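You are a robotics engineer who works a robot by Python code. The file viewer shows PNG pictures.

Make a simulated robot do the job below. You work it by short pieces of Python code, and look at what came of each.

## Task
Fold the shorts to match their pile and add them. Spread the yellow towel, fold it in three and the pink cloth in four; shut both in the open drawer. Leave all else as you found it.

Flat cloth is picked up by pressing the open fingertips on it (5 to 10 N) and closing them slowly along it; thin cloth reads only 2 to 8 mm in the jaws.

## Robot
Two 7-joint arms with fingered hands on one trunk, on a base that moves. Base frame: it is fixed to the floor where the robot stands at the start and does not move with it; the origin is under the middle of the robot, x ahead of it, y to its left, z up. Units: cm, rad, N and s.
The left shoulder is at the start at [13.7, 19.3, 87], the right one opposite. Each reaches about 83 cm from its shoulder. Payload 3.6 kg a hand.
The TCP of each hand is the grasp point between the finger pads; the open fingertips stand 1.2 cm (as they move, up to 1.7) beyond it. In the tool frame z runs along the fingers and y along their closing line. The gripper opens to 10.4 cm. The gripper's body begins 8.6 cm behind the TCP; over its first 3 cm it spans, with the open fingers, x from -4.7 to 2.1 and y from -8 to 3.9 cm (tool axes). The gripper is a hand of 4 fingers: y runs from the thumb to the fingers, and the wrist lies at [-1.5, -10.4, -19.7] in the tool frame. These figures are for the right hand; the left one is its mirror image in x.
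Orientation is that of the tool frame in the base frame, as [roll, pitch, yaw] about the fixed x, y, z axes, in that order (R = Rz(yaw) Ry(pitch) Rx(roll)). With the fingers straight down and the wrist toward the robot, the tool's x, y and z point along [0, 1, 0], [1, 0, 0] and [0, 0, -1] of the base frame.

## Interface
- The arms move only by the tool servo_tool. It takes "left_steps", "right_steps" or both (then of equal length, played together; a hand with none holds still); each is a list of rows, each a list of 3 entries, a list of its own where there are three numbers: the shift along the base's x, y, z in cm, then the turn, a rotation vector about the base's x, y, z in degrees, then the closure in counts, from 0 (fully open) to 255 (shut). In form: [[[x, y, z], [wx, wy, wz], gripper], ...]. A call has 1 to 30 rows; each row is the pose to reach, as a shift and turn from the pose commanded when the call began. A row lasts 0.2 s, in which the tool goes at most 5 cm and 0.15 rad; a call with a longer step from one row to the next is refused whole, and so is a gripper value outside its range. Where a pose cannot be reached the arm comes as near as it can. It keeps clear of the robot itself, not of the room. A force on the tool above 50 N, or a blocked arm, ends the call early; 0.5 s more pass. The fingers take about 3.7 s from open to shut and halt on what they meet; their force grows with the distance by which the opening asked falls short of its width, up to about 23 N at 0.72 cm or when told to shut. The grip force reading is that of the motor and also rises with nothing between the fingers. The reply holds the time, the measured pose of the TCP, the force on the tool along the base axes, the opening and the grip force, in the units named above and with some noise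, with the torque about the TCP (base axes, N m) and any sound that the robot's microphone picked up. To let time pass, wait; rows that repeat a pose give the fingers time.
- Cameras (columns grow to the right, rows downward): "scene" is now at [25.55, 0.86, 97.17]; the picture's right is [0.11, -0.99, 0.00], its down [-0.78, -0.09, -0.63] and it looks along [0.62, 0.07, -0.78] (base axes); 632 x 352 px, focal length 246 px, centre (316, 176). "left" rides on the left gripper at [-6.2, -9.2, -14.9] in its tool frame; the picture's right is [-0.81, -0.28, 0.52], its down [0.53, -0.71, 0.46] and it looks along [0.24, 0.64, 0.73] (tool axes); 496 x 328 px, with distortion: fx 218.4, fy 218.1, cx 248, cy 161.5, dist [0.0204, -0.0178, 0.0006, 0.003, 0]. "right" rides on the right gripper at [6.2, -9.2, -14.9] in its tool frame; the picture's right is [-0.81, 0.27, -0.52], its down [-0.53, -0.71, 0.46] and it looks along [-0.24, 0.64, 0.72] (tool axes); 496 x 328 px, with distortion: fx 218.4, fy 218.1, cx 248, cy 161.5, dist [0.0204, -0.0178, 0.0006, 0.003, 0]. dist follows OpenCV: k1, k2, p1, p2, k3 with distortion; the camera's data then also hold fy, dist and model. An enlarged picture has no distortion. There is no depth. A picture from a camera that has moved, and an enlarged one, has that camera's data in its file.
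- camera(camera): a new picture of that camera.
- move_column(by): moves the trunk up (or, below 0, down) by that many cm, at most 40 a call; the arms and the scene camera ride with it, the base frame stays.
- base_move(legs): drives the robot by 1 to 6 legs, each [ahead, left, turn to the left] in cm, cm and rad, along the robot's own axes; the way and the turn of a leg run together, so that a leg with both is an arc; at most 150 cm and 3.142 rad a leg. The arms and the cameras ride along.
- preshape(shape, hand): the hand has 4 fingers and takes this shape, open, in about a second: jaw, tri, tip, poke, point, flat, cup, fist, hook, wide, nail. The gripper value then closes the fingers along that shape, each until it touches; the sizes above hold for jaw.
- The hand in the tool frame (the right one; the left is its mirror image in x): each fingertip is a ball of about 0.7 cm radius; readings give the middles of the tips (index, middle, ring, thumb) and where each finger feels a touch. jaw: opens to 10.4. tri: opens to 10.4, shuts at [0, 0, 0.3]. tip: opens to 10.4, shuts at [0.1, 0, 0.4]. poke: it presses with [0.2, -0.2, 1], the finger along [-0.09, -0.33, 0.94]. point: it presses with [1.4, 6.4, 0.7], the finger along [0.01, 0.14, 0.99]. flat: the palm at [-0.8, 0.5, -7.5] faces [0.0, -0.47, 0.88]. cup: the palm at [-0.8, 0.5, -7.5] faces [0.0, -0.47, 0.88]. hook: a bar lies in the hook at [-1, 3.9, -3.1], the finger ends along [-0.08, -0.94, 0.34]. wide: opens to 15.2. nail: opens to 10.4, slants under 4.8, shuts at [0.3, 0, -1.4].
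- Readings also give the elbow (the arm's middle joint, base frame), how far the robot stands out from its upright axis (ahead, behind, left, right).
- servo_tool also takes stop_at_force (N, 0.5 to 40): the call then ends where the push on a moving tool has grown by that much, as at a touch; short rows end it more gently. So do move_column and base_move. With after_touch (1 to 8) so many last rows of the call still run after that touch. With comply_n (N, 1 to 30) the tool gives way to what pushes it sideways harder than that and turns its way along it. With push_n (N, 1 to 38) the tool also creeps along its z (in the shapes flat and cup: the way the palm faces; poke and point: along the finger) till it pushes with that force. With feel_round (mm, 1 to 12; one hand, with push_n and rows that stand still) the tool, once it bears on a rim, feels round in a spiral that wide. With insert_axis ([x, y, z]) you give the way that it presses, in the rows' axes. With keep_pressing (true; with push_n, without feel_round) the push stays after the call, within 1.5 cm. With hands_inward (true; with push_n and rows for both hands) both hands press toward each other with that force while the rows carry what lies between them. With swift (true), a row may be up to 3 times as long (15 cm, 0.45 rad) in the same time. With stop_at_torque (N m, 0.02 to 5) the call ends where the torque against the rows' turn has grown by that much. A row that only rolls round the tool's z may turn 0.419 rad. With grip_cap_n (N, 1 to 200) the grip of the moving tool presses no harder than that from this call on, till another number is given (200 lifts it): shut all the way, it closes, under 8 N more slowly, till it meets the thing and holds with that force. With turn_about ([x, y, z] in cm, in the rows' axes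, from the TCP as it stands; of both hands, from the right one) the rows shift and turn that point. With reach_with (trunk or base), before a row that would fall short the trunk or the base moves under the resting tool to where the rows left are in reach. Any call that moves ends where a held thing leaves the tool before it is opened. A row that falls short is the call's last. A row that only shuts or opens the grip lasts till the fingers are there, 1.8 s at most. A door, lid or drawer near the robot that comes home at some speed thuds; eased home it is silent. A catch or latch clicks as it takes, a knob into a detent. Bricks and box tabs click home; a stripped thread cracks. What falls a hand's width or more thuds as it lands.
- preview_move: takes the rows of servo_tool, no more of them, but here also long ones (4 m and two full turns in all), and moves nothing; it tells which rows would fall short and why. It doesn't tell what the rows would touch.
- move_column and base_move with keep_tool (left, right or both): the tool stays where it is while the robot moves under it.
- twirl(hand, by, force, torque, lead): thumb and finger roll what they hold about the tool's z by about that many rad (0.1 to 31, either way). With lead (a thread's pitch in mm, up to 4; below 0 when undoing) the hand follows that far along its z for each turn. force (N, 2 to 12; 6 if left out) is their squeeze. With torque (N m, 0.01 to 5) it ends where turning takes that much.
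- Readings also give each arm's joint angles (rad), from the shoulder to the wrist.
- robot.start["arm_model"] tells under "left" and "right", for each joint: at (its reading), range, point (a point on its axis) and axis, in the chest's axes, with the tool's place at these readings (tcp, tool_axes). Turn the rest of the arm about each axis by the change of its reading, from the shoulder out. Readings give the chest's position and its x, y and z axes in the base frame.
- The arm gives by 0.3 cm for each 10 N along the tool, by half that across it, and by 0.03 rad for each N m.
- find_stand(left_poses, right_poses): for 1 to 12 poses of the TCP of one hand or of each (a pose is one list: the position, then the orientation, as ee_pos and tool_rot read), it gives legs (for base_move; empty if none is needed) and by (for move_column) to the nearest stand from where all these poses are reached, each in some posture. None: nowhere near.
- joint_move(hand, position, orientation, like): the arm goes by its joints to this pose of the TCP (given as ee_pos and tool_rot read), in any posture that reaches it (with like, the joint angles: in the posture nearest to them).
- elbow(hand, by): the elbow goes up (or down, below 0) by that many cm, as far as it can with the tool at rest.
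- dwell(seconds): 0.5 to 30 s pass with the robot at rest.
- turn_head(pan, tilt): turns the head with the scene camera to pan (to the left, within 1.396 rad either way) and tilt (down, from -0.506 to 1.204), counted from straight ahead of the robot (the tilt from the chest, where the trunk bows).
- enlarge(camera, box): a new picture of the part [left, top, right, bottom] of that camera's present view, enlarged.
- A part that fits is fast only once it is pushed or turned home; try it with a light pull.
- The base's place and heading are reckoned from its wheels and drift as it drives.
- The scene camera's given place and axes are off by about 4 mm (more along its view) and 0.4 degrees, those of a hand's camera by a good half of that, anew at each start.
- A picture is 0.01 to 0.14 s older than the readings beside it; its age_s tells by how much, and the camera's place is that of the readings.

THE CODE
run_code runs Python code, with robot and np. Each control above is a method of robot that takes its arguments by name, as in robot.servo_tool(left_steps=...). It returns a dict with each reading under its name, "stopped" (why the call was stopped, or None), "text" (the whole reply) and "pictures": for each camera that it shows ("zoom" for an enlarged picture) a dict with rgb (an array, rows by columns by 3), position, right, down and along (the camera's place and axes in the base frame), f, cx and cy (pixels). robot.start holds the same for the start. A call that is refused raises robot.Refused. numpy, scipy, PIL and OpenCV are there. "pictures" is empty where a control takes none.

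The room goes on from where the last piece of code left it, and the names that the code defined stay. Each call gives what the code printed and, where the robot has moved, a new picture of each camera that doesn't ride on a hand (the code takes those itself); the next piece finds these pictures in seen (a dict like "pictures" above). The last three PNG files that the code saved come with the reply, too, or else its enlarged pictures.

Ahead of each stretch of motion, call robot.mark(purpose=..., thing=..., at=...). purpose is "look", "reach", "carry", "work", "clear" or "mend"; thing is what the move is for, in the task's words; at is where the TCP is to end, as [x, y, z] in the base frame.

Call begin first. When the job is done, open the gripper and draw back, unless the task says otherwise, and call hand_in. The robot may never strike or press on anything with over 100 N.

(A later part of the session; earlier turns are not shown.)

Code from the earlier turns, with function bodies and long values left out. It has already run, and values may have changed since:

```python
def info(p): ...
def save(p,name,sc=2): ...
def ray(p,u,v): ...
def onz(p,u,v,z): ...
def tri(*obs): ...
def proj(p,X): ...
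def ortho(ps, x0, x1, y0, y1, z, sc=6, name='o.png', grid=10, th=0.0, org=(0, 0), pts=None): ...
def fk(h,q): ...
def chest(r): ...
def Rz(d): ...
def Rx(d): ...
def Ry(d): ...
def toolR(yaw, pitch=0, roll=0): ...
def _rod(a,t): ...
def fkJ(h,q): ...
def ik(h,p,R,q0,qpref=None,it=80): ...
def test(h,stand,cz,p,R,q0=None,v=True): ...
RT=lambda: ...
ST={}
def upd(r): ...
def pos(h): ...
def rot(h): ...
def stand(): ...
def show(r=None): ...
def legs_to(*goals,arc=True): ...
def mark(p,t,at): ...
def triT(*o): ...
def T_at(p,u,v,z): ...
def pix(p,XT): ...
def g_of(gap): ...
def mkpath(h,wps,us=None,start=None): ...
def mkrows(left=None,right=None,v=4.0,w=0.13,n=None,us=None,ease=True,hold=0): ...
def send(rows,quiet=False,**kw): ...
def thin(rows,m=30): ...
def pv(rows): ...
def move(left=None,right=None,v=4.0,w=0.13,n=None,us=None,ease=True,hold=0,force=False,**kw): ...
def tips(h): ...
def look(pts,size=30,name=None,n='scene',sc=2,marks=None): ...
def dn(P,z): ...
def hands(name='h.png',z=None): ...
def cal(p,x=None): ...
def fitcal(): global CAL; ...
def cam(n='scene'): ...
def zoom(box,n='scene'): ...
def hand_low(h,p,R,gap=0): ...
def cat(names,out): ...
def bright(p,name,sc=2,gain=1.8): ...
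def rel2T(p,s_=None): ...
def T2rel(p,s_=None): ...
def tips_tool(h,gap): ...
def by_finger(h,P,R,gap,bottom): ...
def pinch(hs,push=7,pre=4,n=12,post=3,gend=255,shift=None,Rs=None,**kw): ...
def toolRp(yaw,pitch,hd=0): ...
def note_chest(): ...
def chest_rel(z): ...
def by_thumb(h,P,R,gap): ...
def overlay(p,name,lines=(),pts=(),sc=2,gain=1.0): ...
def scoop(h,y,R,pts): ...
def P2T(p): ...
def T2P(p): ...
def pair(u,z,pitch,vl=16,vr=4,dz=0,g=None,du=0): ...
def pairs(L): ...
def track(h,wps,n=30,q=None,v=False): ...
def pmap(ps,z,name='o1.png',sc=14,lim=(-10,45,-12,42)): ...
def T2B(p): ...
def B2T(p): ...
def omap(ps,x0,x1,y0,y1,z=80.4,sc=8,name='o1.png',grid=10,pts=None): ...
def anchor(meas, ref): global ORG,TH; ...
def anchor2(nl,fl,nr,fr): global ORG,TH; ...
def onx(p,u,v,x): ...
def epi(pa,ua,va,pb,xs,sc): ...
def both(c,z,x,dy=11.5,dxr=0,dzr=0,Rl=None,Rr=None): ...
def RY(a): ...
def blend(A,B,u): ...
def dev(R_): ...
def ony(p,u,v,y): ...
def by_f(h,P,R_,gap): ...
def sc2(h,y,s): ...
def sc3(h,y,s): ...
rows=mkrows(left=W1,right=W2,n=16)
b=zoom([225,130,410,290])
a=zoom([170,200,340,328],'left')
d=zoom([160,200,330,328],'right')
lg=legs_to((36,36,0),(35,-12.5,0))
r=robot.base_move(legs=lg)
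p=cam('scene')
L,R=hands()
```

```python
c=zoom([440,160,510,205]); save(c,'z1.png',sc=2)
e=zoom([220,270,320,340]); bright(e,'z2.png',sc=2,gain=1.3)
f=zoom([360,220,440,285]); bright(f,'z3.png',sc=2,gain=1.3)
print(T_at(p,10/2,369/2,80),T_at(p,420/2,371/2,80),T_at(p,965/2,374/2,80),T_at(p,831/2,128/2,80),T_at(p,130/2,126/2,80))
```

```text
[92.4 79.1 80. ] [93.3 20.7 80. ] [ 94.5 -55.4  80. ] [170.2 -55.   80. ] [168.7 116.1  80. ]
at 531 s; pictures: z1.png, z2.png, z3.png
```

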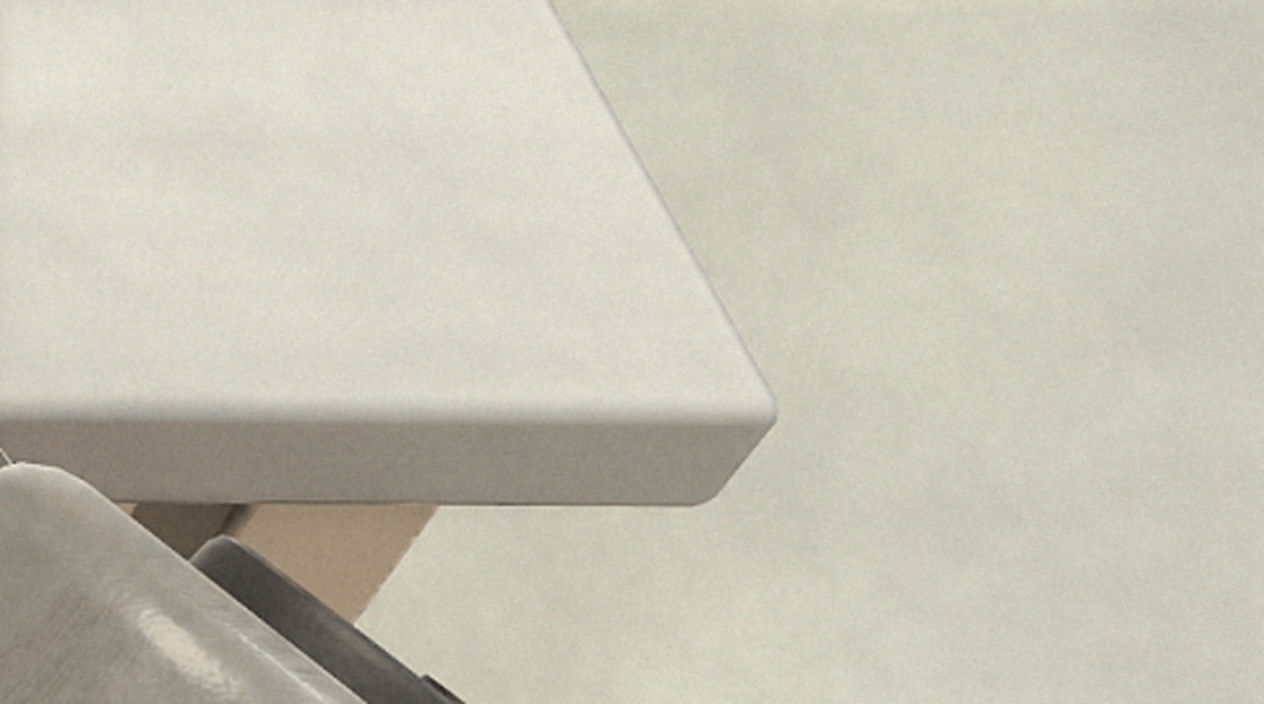

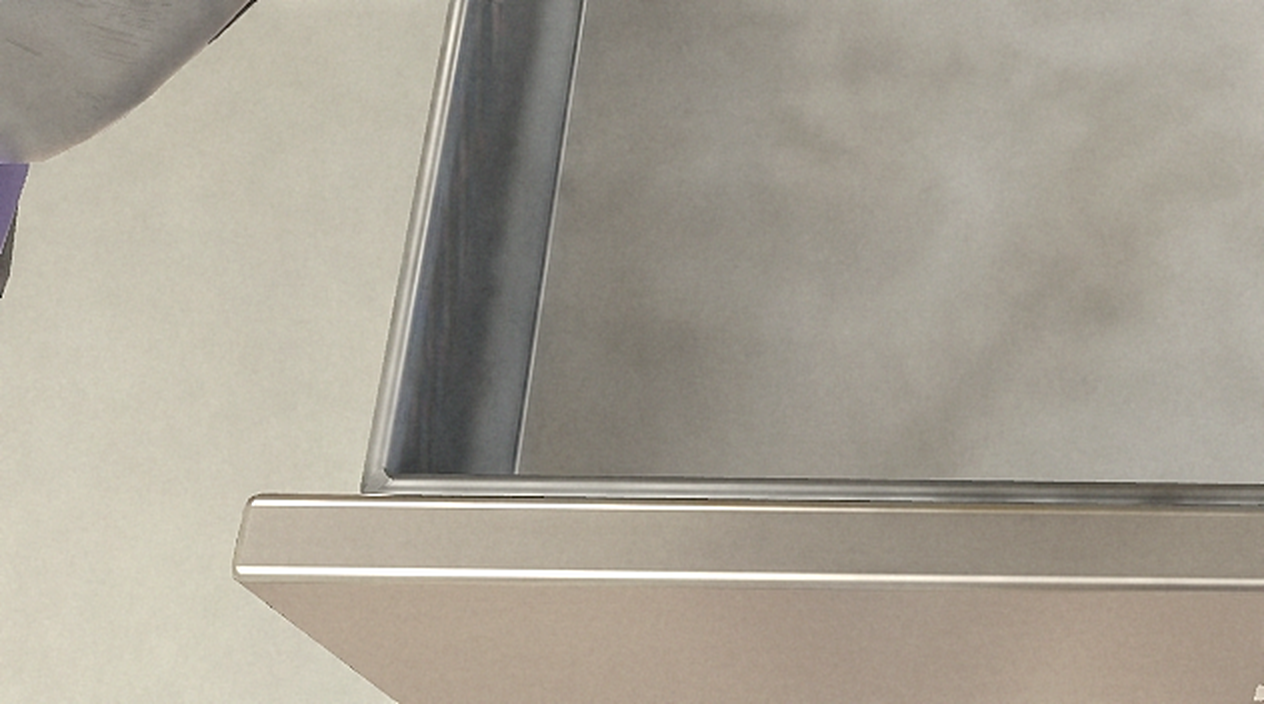

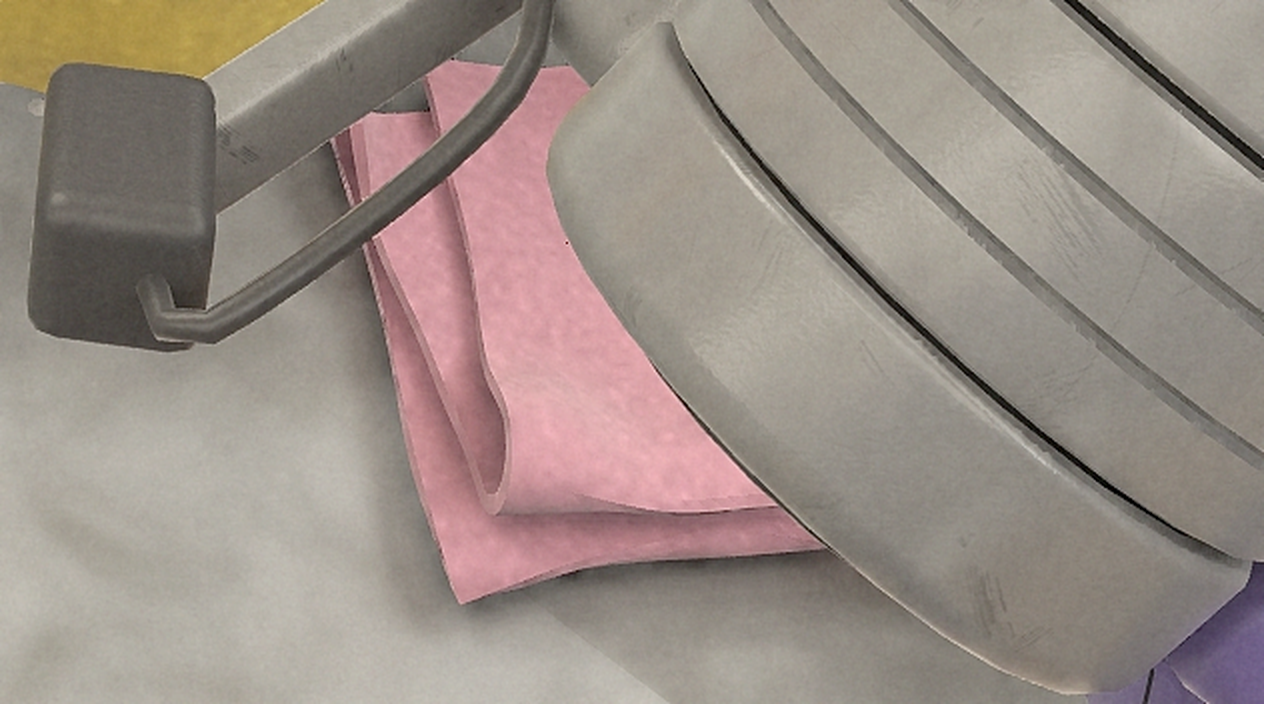

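```python
c0=T_at(c,779/2,416/2,80)[:2]; th=np.radians(0.7)
anchor([c0,c0+100*np.array([-np.sin(th),np.cos(th)])],[(93.3,-57.3),(93.3,42.7)])
p=cam('scene'); e=zoom([220,270,320,340]); f=zoom([360,220,440,285]); L,R=hands()
print('seam',T_at(e,583/2,5/2,63.5).round(1),T_at(e,517/2,470/2,63.5).round(1),'top',T_at(e,460/2,5/2,75.8).round(1),T_at(e,386/2,470/2,75.8).round(1),'panel',T_at(e,236/2,575/2,76.7).round(1))
print('pink',T_at(f,331/2,140/2,64.5).round(1),T_at(f,462/2,602/2,64.4).round(1))
print(pos('left'),pos('right'))
for x in (79,80,81,82): print(x,onx(L,418/1.5,472/1.5,x).round(1),onx(R,(1045-744)/1.5,485/1.5,x).round(1),'tops',onx(L,292/1.5,380/1.5,x-2).round(1),onx(R,(1200-744)/1.5,367/1.5,x-2).round(1))
```

```text
TH 20.67 ORG [ 2.4 -6.4] res [[0.0, 0.0], [0.0, -0.0]] stand [ 34.  -11.7   0.6]
seam [75.5  3.9 63.5] [63.8  3.8 63.5] top [70.9  4.1 75.8] [61.3  3.8 75.8] panel [59.3  6.2 76.7]
pink [ 87.1 -27.9  64.5] [ 74.1 -29.4  64.4]
[79.19857774 -2.62581142 97.94      ] [ 79.6166378  -20.18404954  97.94      ]
79 [79.   3.7 84. ] [ 79.  -25.2  82.2] tops [77.   2.9 98.1] [ 77.  -24.7  99.2]
80 [80.   4.5 82.5] [ 80.  -25.8  80.5] tops [78.   3.7 97.4] [ 78.  -25.5  98.6]
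81 [81.   5.2 80.9] [ 81.  -26.5  78.8] tops [79.   4.6 96.7] [ 79.  -26.2  98. ]
82 [82.   6.  79.4] [ 82.  -27.2  77.1] tops [80.   5.4 96. ] [ 80.  -26.9  97.4]
at 531 s; pictures: h.png
```

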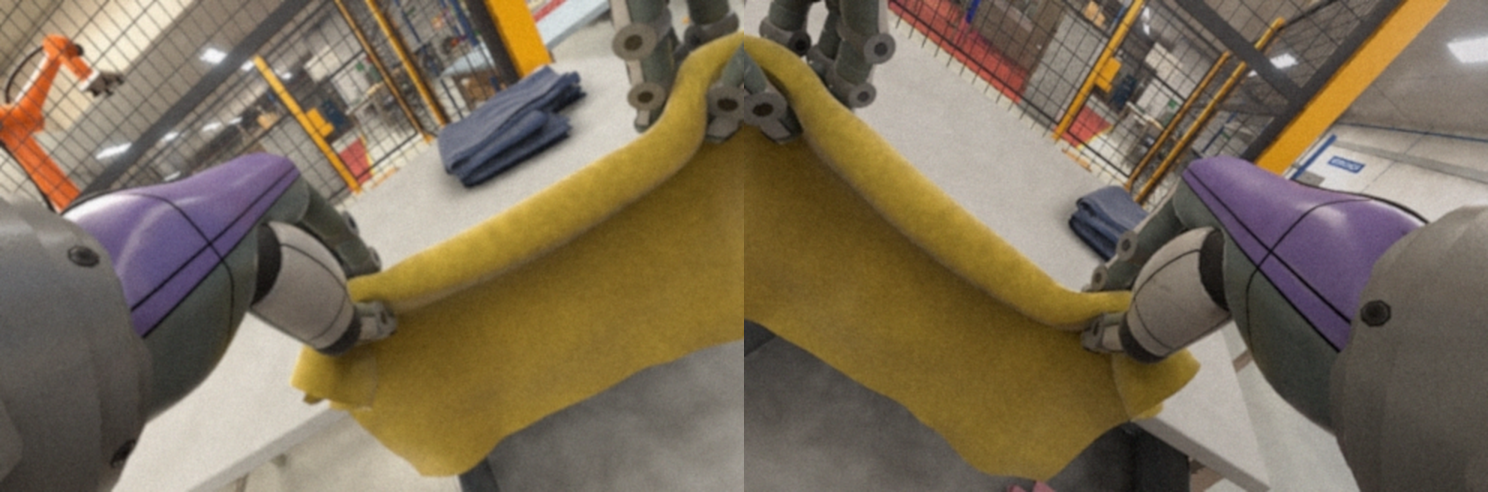

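```python
def two(P):
    return [((x,-4.0,z),toolR(-yw,pt),255) for x,z,pt,yw in P],[((x+0.1,-21.6,z),toolR(yw,pt),255) for x,z,pt,yw in P]
WL,WR=two([(85,92,30,3),(88.3,84.5,35,2),(88.6,80.8,35,2),(85.5,77.3,31,2),(83,74,26,2)])
mark('carry','yellow towel',(78.5,-4,66.7))
r=move(left=WL,right=WR,n=22)
p=cam('scene'); save(p,'s.png')
L,R=hands()
```

```text
22 rows: every row is in reach
stopped: None | t 535.5
left T [83.  -3.9 74. ] F [-0.4 -0.9  0. ] gap 0.63 grip 15.1 elb [44. 17. 93.] q [ 0.48  0.37 -0.78  1.68 -0.68 -0.78  1.22]
right T [ 83.  -21.5  74. ] F [0.5 1.8 0. ] gap 0.0 grip 14.6 elb [ 45. -43.  94.] q [ 0.5   0.47 -0.82  1.7  -0.65 -0.8   1.28]
stand [ 34.  -11.7   0.6] chest z 123.1
  > left joints allow a turn about the tool's z of: [1.92, -1.222]
  > right joints allow a turn about the tool's z of: [2.094, -1.92]
at 536 s; pictures: scene, s.png, h.png
```

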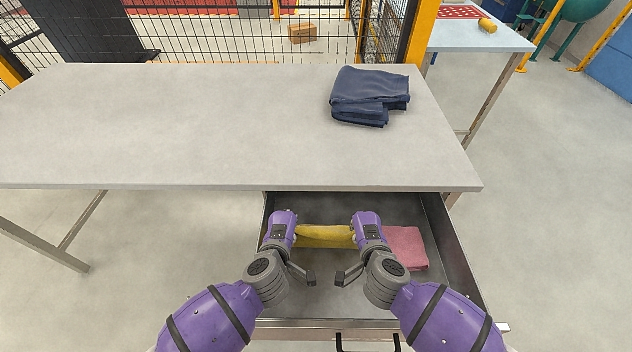

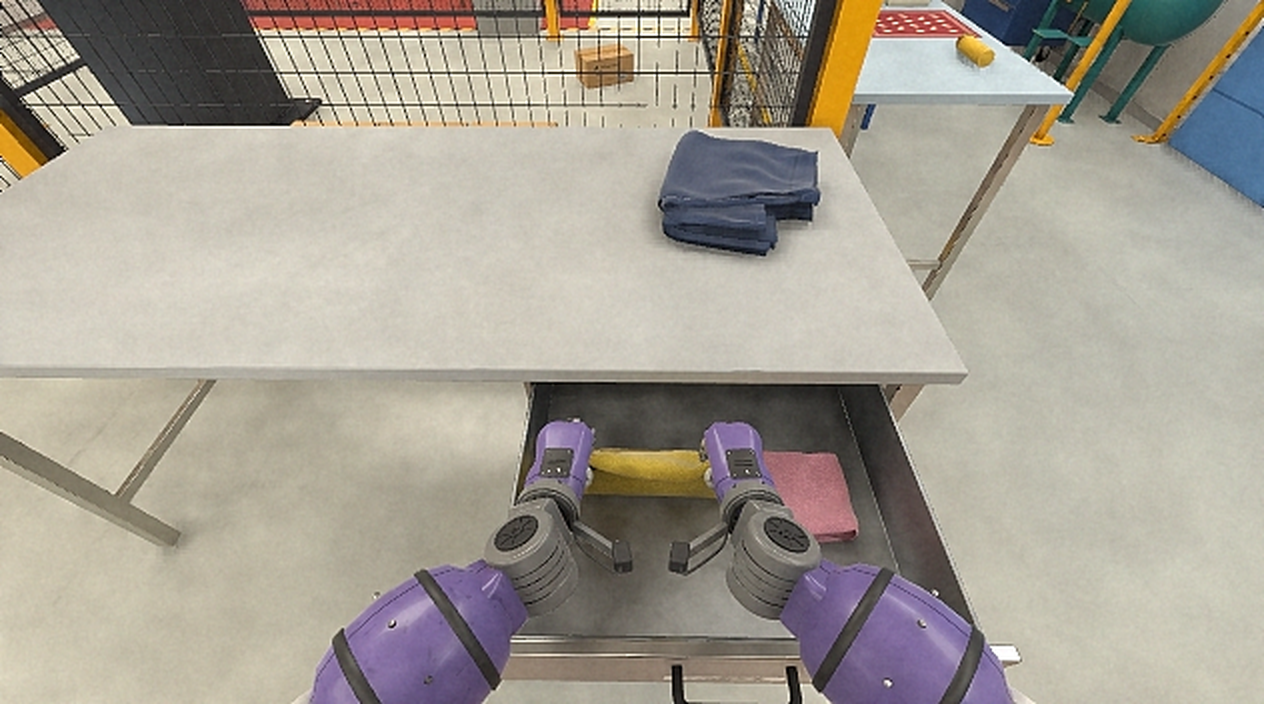

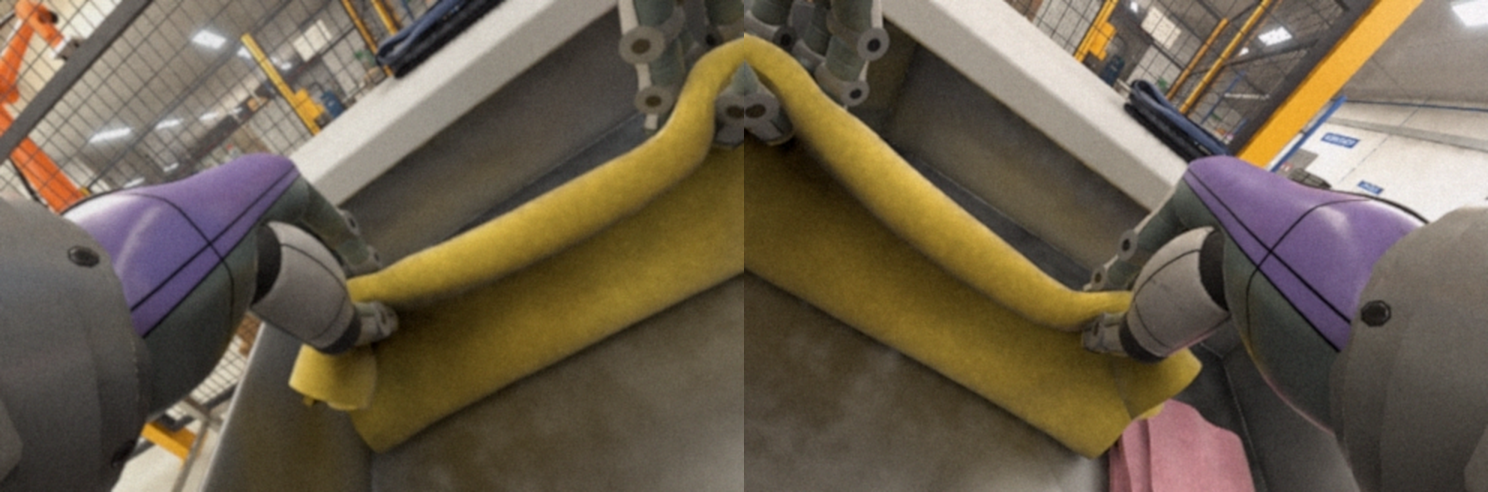

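```python
WL,WR=two([(80.3,70,19,2),(77.8,66.8,11,2)])
r=move(left=WL,right=WR,n=9)
b=zoom([250,200,440,320]); bright(b,'z1.png',sc=2,gain=1.3)
L,R=hands()
```

```text
9 rows: every row is in reach
stopped: None | t 538.0
left T [77.8 -4.  66.8] F [-0.3 -0.8  0.2] gap 0.63 grip 15.3 elb [43. 17. 93.] q [ 0.47  0.37 -0.82  1.59 -0.44 -0.83  1.09]
right T [ 78.  -21.6  66.9] F [0.3 1.1 0.2] gap 0.0 grip 15.0 elb [ 45. -43.  94.] q [ 0.49  0.46 -0.87  1.62 -0.42 -0.83  1.2 ]
stand [ 34.  -11.7   0.6] chest z 123.08
  > left joints allow a turn about the tool's z of: [1.571, -1.92]
  > right joints allow a turn about the tool's z of: [2.967, -5.76]
at 538 s; pictures: scene, z1.png, h.png
```

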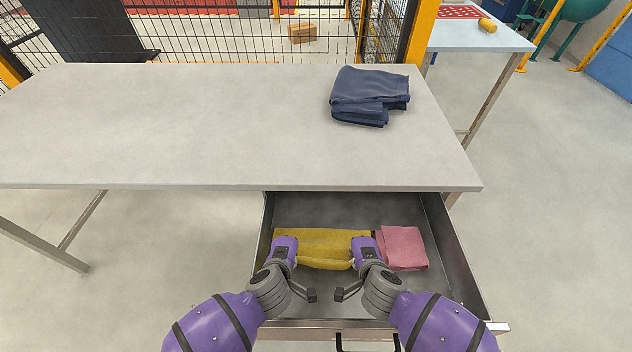

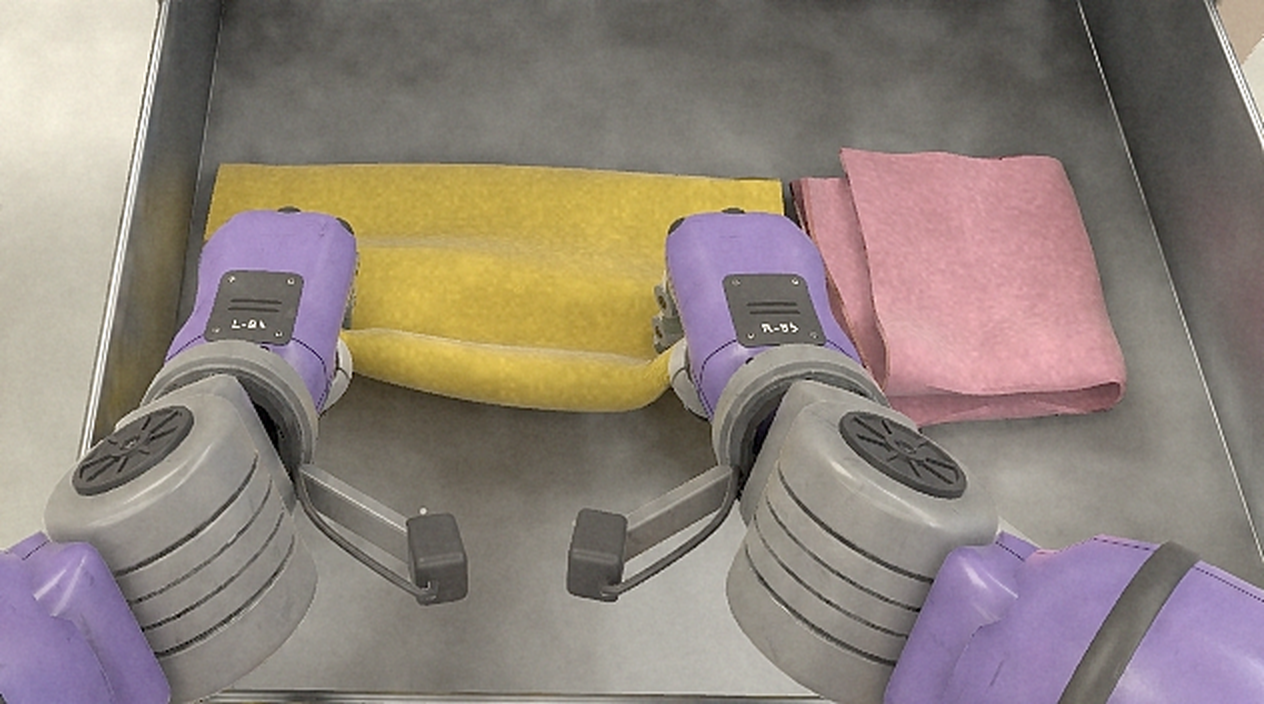

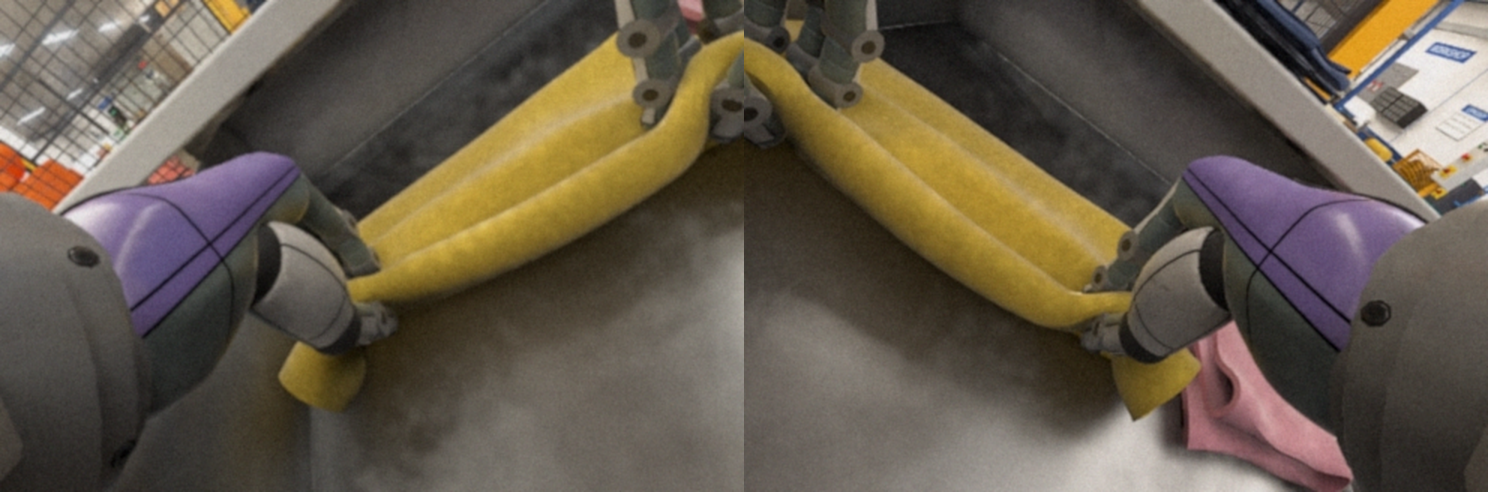

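```python
g=g_of(7.0)
mark('clear','yellow towel',(72,12,90))
WL=[((77.0,-4,66.8),toolR(-2,8),g_of(3.2)),((74.8,-4,67.0),toolR(-2,3),g),((74.3,-4,70),toolR(-2,2),g),((74,-3,80),toolR(-6,6),g),((73,12,88),toolR(-20,15),g)]
WR=[((77.2,-21.6,66.8),toolR(2,8),g_of(3.2)),((75.0,-21.6,67.0),toolR(2,3),g),((74.5,-21.6,70),toolR(2,2),g),((74,-23,80),toolR(4,6),g),((70,-37,86),toolR(10,10),g_of(3))]
r=move(left=WL,right=WR,us=[0.2,0.42,0.54,0.74,1],n=24,ease=False)
p=cam('scene'); save(p,'s.png')
b=zoom([250,200,440,320]); bright(b,'z1.png',sc=2,gain=1.3)
L,R=hands()
```

```text
24 rows: every row is in reach
stopped: None | t 543.6
left T [73. 12. 88.] F [-0.2  0.2 -0.1] gap 6.79 grip 0.0 elb [ 40.  38. 114.] q [ 0.16  1.36 -0.4   2.34  0.17 -0.59  1.03]
right T [ 70.  -37.1  86. ] F [ 0.1 -0.   0. ] gap 3.08 grip 0.1 elb [ 41. -62. 116.] q [ 0.19  1.44 -0.57  2.41 -0.01 -0.79  1.36]
stand [ 34.  -11.7   0.6] chest z 123.07
  > left joints allow a turn about the tool's z of: [0.349, -2.269]
  > right joints allow a turn about the tool's z of: [1.92, -0.524]
at 544 s; pictures: scene, s.png, z1.png, h.png
```

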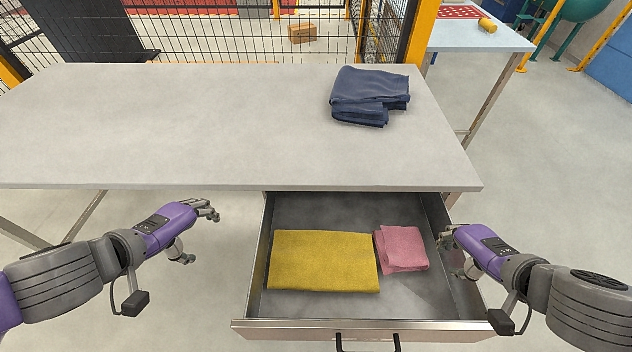

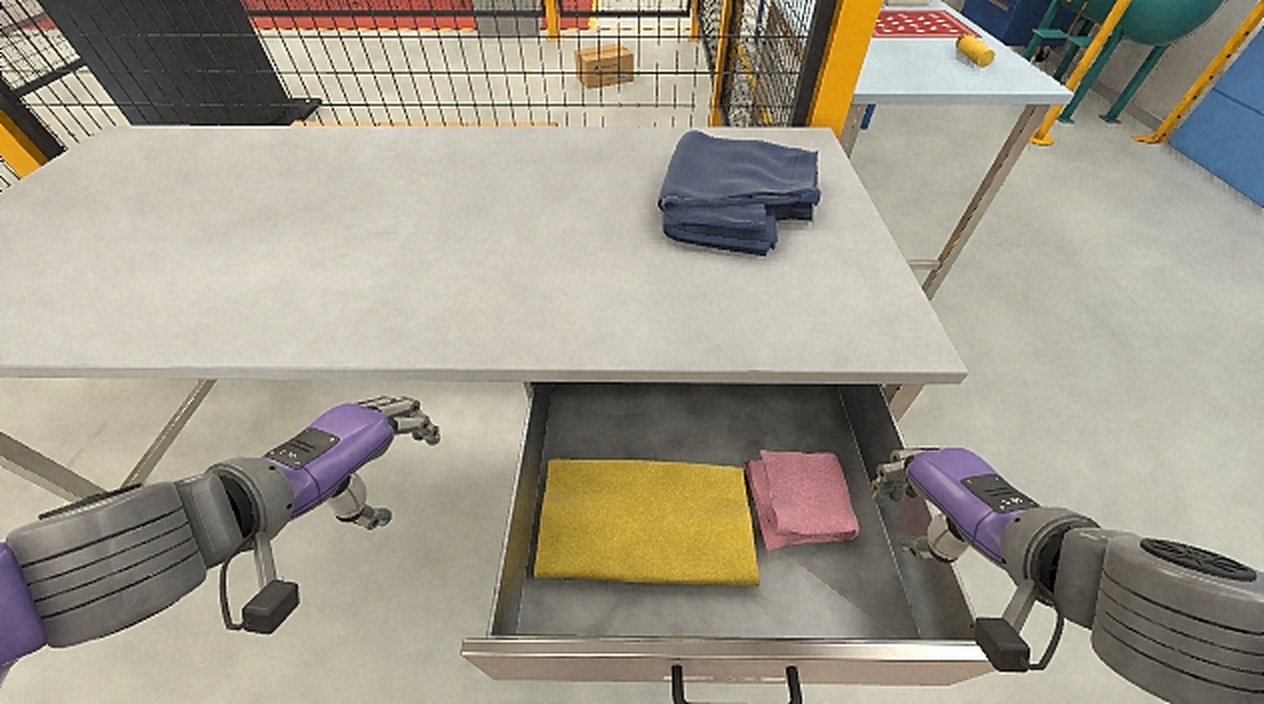

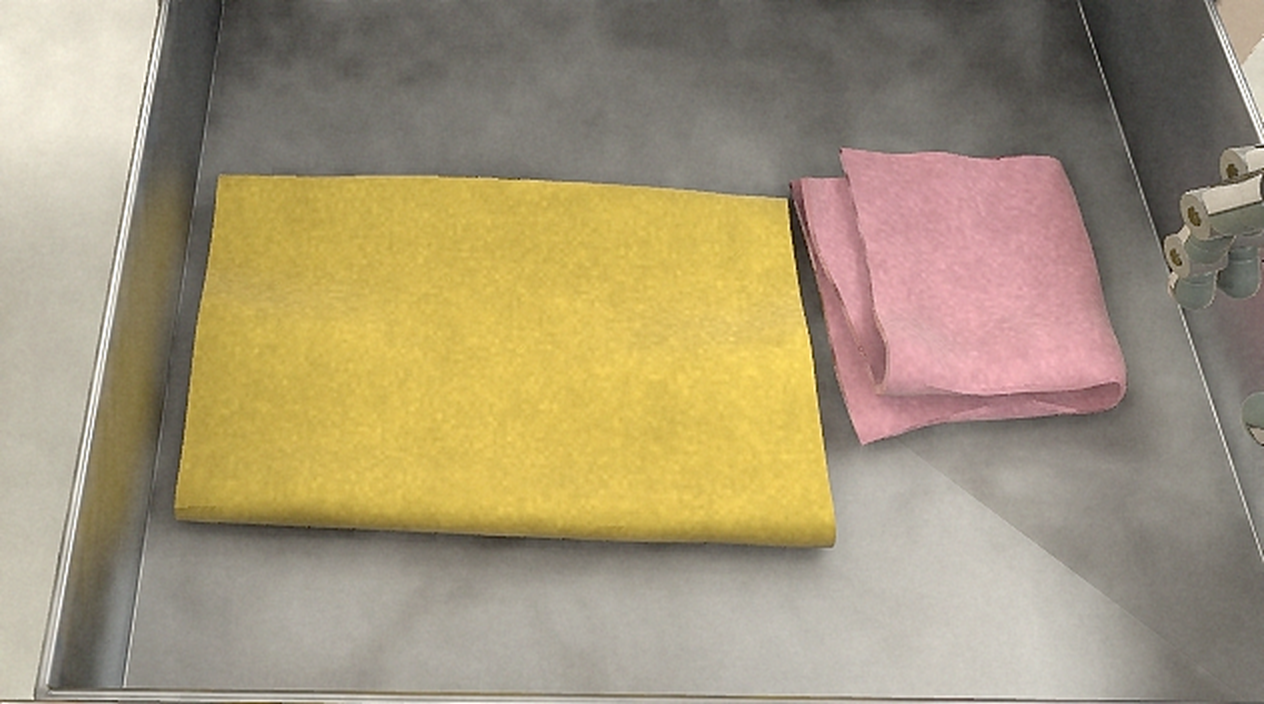

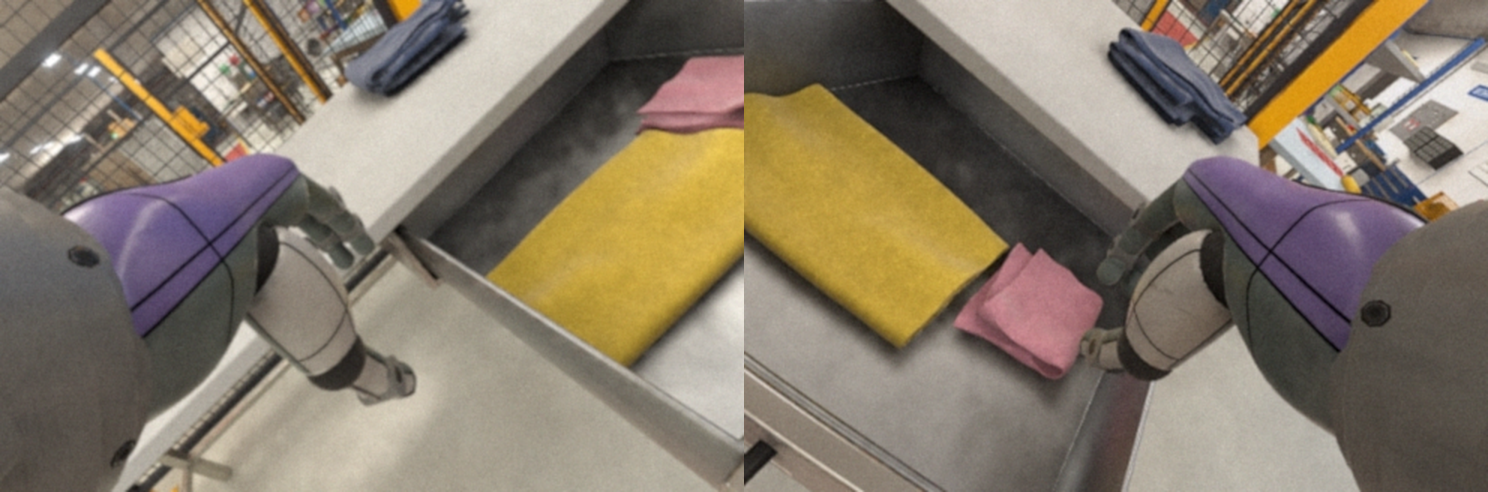

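```python
d=zoom([85,145,200,250],'right'); bright(d,'z1.png',sc=2,gain=1.7)
omap([b],62,96,-48,6,z=65.3,sc=20,grid=5)
e=zoom([345,220,400,300]); bright(e,'z2.png',sc=2,gain=1.5)
```

```text
at 544 s; pictures: z1.png, o1.png, z2.png
```

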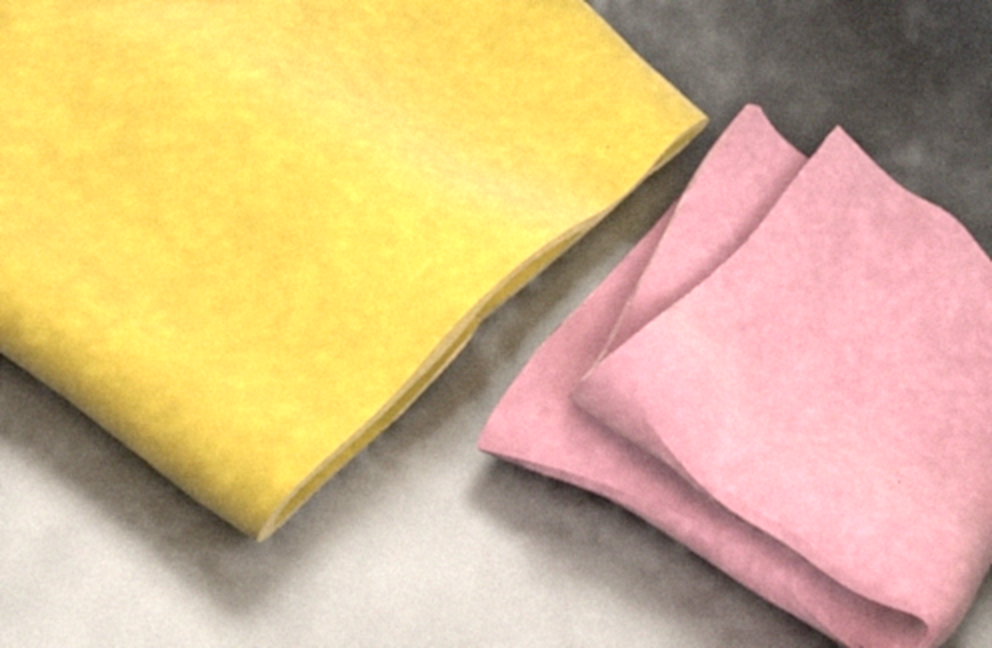

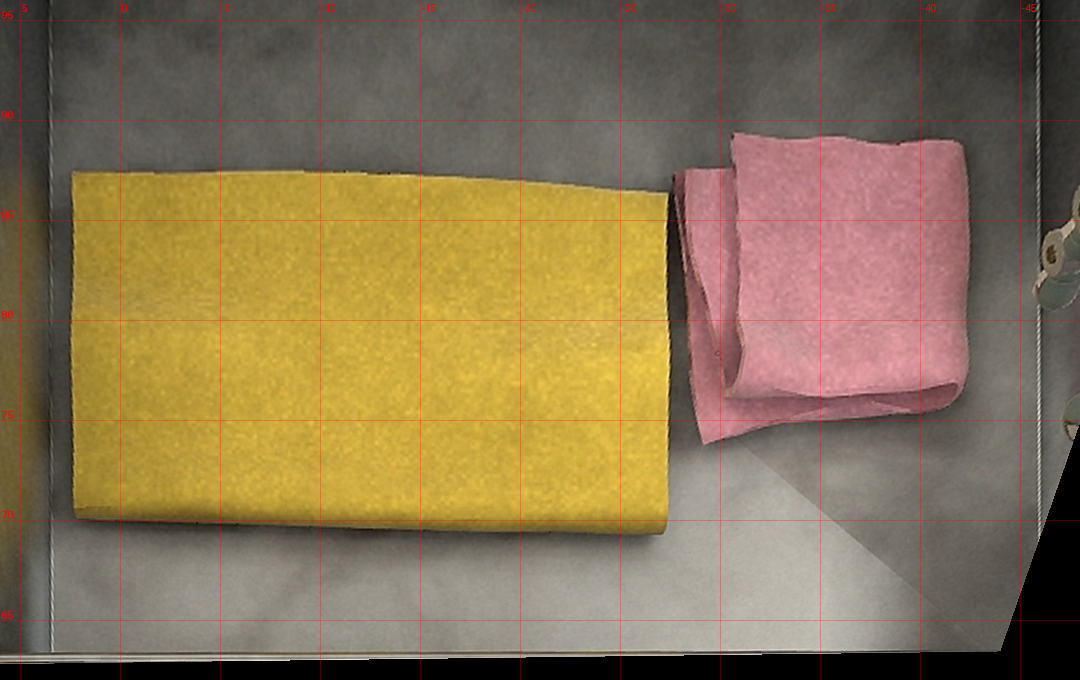

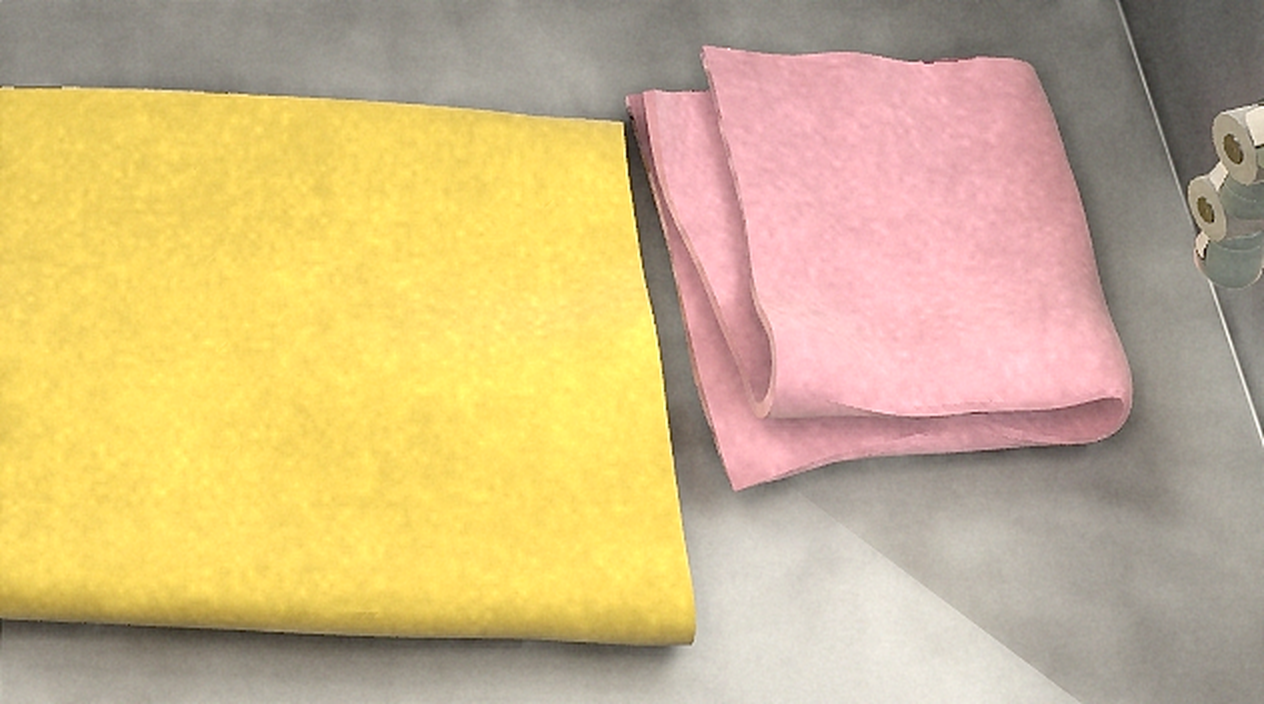

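```python
import inspect
p=cam('scene'); save(p,'s.png',2)
print(stand(), pos('left'), pos('right'))
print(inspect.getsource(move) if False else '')
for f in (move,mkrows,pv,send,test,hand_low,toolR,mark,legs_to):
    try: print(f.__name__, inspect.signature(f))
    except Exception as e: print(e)
```

```text
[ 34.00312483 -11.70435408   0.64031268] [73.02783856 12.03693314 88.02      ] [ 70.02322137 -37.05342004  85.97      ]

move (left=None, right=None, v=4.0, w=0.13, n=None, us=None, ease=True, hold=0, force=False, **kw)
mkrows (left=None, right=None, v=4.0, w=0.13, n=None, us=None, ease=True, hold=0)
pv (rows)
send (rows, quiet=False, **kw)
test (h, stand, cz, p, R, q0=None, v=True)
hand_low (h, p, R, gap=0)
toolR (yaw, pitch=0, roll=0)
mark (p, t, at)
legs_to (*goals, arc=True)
at 544 s; pictures: s.png
```

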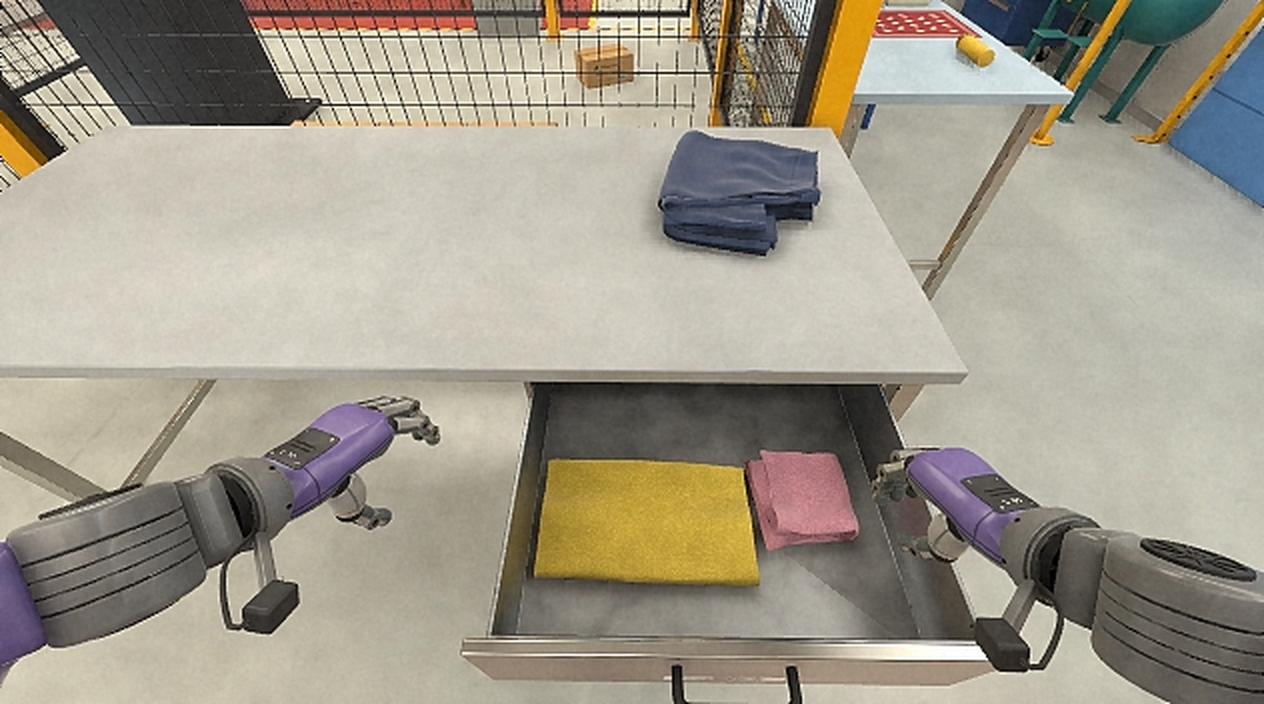

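```python
st=stand()
for x,pit in [(54,0),(54,10),(54,20),(55,30),(57,15),(65,20),(65,30),(75,35),(85,45),(92,50),(95,50),(96,45),(96,55)]:
    for y in (-35,):
        print(x,pit,end=' : ')
        print(test('right',st,123.1,np.array([x,y,69.5]),toolR(5,pit)))
print(tips('right'))
p=cam('scene')
for uv in [(463,655),(1010,655),(677,668),(795,668),(680,703),(796,703),(526,384),(886,384)]:
    print(uv, T_at(p,uv[0]/2,uv[1]/2,76.7), T_at(p,uv[0]/2,uv[1]/2,72))
```

```text
.07428612759235405), array([[ 39.59939819, -24.10258809, 122.32214488],
       [ 39.67539045, -30.90216345, 122.32214488],
       [ 32.32571513, -33.91373394, 117.36754944],
       [ 16.8225214 , -40.98156875, 103.39641867],
       [ 23.56585362, -40.50995047,  96.47654535],
       [ 40.53005752, -37.71762122,  87.1063488 ],
       [ 44.53495802, -37.36517265,  83.3574487 ]]))
54 20 : right [ 54. -35.  70.] err 0.1 q [-0.6   0.26  0.04  1.95  0.12  0.05  0.09] marg 0.55 j1 elb [-18. -27. 104.] wr [  3. -26.  84.]
(array([-0.59987331,  0.25627808,  0.03850068,  1.9490825 ,  0.12308906,
        0.04534448,  0.0855461 ]), np.float64(0.06946754744732528), array([[ 39.59939819, -24.10258809, 122.32214488],
       [ 39.67539045, -30.90216345, 122.32214488],
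       [ 32.08319713, -33.3596595 , 117.42779979],
       [ 15.97447924, -39.19310117, 103.57226061],
       [ 21.83020704, -39.3072562 ,  95.87310348],
       [ 37.68336131, -37.96595996,  84.45993897],
       [ 42.27620204, -37.56358632,  81.46634422]]))
55 30 : right [ 55. -35.  70.] err 0.1 q [-0.56  0.27  0.    1.81  0.22  0.33 -0.01] marg 0.59 j1 elb [-18. -28. 103.] wr [  2. -26.  81.]
(array([-5.60218299e-01,  2.67588142e-01,  6.45201978e-04,  1.80797660e+00,
        2.21207323e-01,  3.26203055e-01, -1.16603275e-02]), np.float64(0.06574219989625488), array([[ 39.59939819, -24.10258809, 122.32214488],
       [ 39.67539045, -30.90216345, 122.32214488],
       [ 32.30680195, -33.45943403, 117.14531469],
       [ 16.79252492, -39.41826294, 102.67827056],
       [ 21.79879238, -39.54183372,  94.40170024],
       [ 36.34138677, -38.16650419,  81.36316822],
       [ 41.3822061 , -37.72642881,  79.21510534]]))
57 15 : right [ 57. -35.  70.] err 0.1 q [-0.51  0.3   0.02  2.01  0.04 -0.18  0.21] marg 0.51 j4 elb [-16. -29. 102.] wr [  8. -26.  86.]
(array([-0.5119439 ,  0.29927628,  0.02034424,  2.00731422,  0.03561696,
       -0.18428297,  0.2136064 ]), np.float64(0.07216257755311893), array([[ 39.59939819, -24.10258809, 122.32214488],
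       [ 39.67539045, -30.90216345, 122.32214488],
       [ 32.63394941, -33.74059641, 116.84521998],
       [ 18.0100654 , -40.40865664, 101.77290133],
       [ 24.87131599, -40.14501388,  94.9587005 ],
       [ 42.05019436, -37.84849936,  85.84859299],
       [ 46.36540759, -37.46902461,  82.46441898]]))
65 20 : right [ 65. -35.  70.] err 0.1 q [-0.29  0.32 -0.02  1.91  0.03 -0.21  0.25] marg 0.61 j4 elb [-11. -29.  98.] wr [ 14. -26.  84.]
(array([-0.29369108,  0.32257143, -0.01983273,  1.90645127,  0.02856355,
       -0.2067601 ,  0.24881505]), np.float64(0.07033070729042817), array([[ 39.59939819, -24.10258809, 122.32214488],
       [ 39.67539045, -30.90216345, 122.32214488],
       [ 34.03248005, -33.93259612, 115.49504154],
       [ 23.10168403, -40.93241311,  97.69009671],
       [ 30.66316091, -40.5731886 ,  91.66725475],
       [ 48.68654791, -37.97086227,  84.47230384],
       [ 53.27893246, -37.56632146,  81.47830136]]))
65 30 : right [ 65. -35.  70.] err 0.1 q [-0.31  0.27 -0.    1.79  0.16  0.09  0.07] marg 0.67 j2 elb [-12. -28.  98.] wr [ 12. -27.  81.]
(array([-0.30926634,  0.27132658, -0.00322981,  1.78996018,  0.1573774 ,
        0.09466071,  0.07157461]), np.float64(0.06614037148913383), array([[ 39.59939819, -24.10258809, 122.32214488],
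       [ 39.67539045, -30.90216345, 122.32214488],
       [ 33.83038071, -33.47614311, 115.47774645],
       [ 22.40938353, -39.45705867,  97.60919105],
       [ 29.18872687, -39.57383422,  90.70944704],
       [ 46.34199447, -38.17343455,  81.37209242],
       [ 51.38260227, -37.7315062 ,  79.22391357]]))
75 35 : right [ 75. -35.  70.] err 0.1 q [-0.02  0.28 -0.06  1.6   0.17  0.09  0.08] marg 0.68 j2 elb [ -4. -28.  94.] wr [ 21. -27.  80.]
(array([-0.02297474,  0.28338509, -0.05802738,  1.59969982,  0.17457341,
        0.09464456,  0.07803201]), np.float64(0.06448221054178346), array([[ 39.59939819, -24.10258809, 122.32214488],
       [ 39.67539045, -30.90216345, 122.32214488],
       [ 36.01602651, -33.56029395, 114.12588367],
       [ 30.11653928, -39.57977515,  93.76764955],
       [ 37.48072204, -39.7172947 ,  87.49632588],
       [ 55.37933739, -38.26120329,  79.69239954],
       [ 60.58692951, -37.80393211,  77.99252089]]))
85 45 : right [ 85. -35.  70.] err 0.1 q [ 0.31  0.3  -0.19  1.21  0.31  0.35  0.  ] marg 0.70 j2 elb [  6. -28.  92.] wr [ 30. -27.  76.]
(array([ 0.30816785,  0.30024863, -0.1939275 ,  1.20844188,  0.31148625,
        0.35205484,  0.00238652]), np.float64(0.06778902875662712), array([[ 39.59939819, -24.10258809, 122.32214488],
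       [ 39.67539045, -30.90216345, 122.32214488],
       [ 38.88688855, -33.67941071, 113.41706418],
       [ 39.88010551, -39.60073359,  92.21689306],
       [ 46.73390222, -39.89828336,  85.39658993],
       [ 63.90912178, -38.38120599,  76.11800116],
       [ 69.33131093, -37.90723185,  75.34799255]]))
92 50 : right [ 92. -35.  70.] err 0.1 q [ 0.6   0.29 -0.36  0.8   0.38  0.57  0.03] marg 0.69 j2 elb [ 14. -27.  93.] wr [ 36. -27.  74.]
(array([ 0.60377879,  0.28798908, -0.35882818,  0.80475957,  0.38400125,
        0.56841794,  0.03046856]), np.float64(0.12101009198152357), array([[ 39.59939819, -24.10258809, 122.32214488],
       [ 39.67539045, -30.90216345, 122.32214488],
       [ 41.52205612, -33.54011428, 113.53201739],
       [ 48.5569386 , -38.69318343,  93.29709444],
       [ 54.54649436, -39.48097117,  85.74168497],
       [ 70.39904591, -38.40101457,  74.2999979 ],
       [ 75.86735868, -37.92717179,  73.99878607]]))
95 50 : right [ 95. -35.  70.] err 0.2 q [ 0.75  0.26 -0.44  0.59  0.4   0.63  0.07] marg 0.56 j4 elb [ 18. -26.  95.] wr [ 39. -27.  74.]
(array([ 0.75057558,  0.26105051, -0.43554159,  0.59485734,  0.3952609 ,
        0.63096807,  0.07437429]), np.float64(0.2003507967628559), array([[ 39.59939819, -24.10258809, 122.32214488],
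       [ 39.67539045, -30.90216345, 122.32214488],
       [ 42.80895641, -33.28298151, 113.82816056],
       [ 52.70321007, -37.63128268,  94.62681109],
       [ 58.23867805, -38.83989521,  86.78605539],
       [ 73.37535716, -38.37680234,  74.37443219],
       [ 78.84349796, -37.90691958,  74.06403499]]))
96 45 : right [ 96. -35.  70.] err 0.1 q [ 0.75  0.27 -0.41  0.68  0.38  0.46  0.07] marg 0.65 j4 elb [ 18. -27.  95.] wr [ 41. -27.  76.]
(array([ 0.74767627,  0.27445682, -0.4069855 ,  0.68272733,  0.3770534 ,
        0.46191851,  0.07328109]), np.float64(0.1435122600824426), array([[ 39.59939819, -24.10258809, 122.32214488],
       [ 39.67539045, -30.90216345, 122.32214488],
       [ 42.77434613, -33.40440613, 113.85039446],
       [ 52.62062487, -38.1130379 ,  94.70945974],
       [ 58.78076195, -39.12640225,  87.31991281],
       [ 74.87828713, -38.34976041,  76.20018212],
       [ 80.29960041, -37.88118028,  75.4207625 ]]))
96 55 : right [ 96. -35.  70.] err 1.0 q [ 0.96  0.15 -0.55  0.1   0.4   0.95  0.18] marg 0.07 j4 elb [ 24. -23.  97.] wr [ 39. -27.  73.]
(array([ 0.96394977,  0.15469096, -0.5526078 ,  0.10079717,  0.39891335,
        0.95331146,  0.17568209]), np.float64(1.0438861449797772), array([[ 39.59939819, -24.10258809, 122.32214488],
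       [ 39.67539045, -30.90216345, 122.32214488],
       [ 44.63602024, -32.28871345, 114.50518056],
       [ 58.42116616, -33.99812015,  97.40127807],
       [ 61.94194689, -36.44096153,  88.72854903],
       [ 73.76288964, -38.28168557,  73.2282604 ],
       [ 79.23917576, -37.81630995,  73.33510542]]))
[[ 72.05516329 -36.04788412  85.93245597]
 [ 72.38044972 -37.68641975  85.89134955]
 [ 72.67212049 -39.33017503  86.17909376]
 [ 67.85751662 -37.45447933  85.25175603]]
(463, 655) [59.2  6.  76.7] [60.   7.5 72. ]
(1010, 655) [ 59.9 -48.5  76.7] [ 60.8 -51.6  72. ]
(677, 668) [ 58.4 -15.3  76.7] [ 59.1 -15.6  72. ]
(795, 668) [ 58.5 -26.9  76.7] [ 59.3 -28.2  72. ]
(680, 703) [ 55.6 -15.5  76.7] [ 56.  -15.8  72. ]
(796, 703) [ 55.7 -26.4  76.7] [ 56.2 -27.7  72. ]
(526, 384) [93.3  5.  76.7] [96.9  6.4 72. ]
(886, 384) [ 93.9 -47.2  76.7] [ 97.5 -50.2  72. ]
at 544 s; pictures: none, as the robot has not moved
```

```python
mark('reach','drawer',[55,-34.5,70.5])
r=move(right=[(np.array([59.5,-35.5,84.0]),toolR(7,17),235),(np.array([54.5,-34.8,79.0]),toolR(5,23),250),(np.array([54.8,-34.5,70.5]),toolR(5,27),250)],v=3.5)
print(r['text'][:900])
print(pos('right'),tips('right'))
L,Rr=hands()
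```

```text
10 rows: right hand would fall short: row 4 (row 4: joint 4 at its end (1 is at the shoulder); short by 3.3 cm and 0.052 rad; another posture of the arm reaches the last pose; with reach_with the robot looks for a place from which the rows are in reach)
NOT SENT
Traceback (most recent call last):
  File "code195", line 3, in <module>
    print(r['text'][:900])
          ~^^^^^^^^
TypeError: 'NoneType' object is not subscriptable
at 544 s; pictures: scene
```

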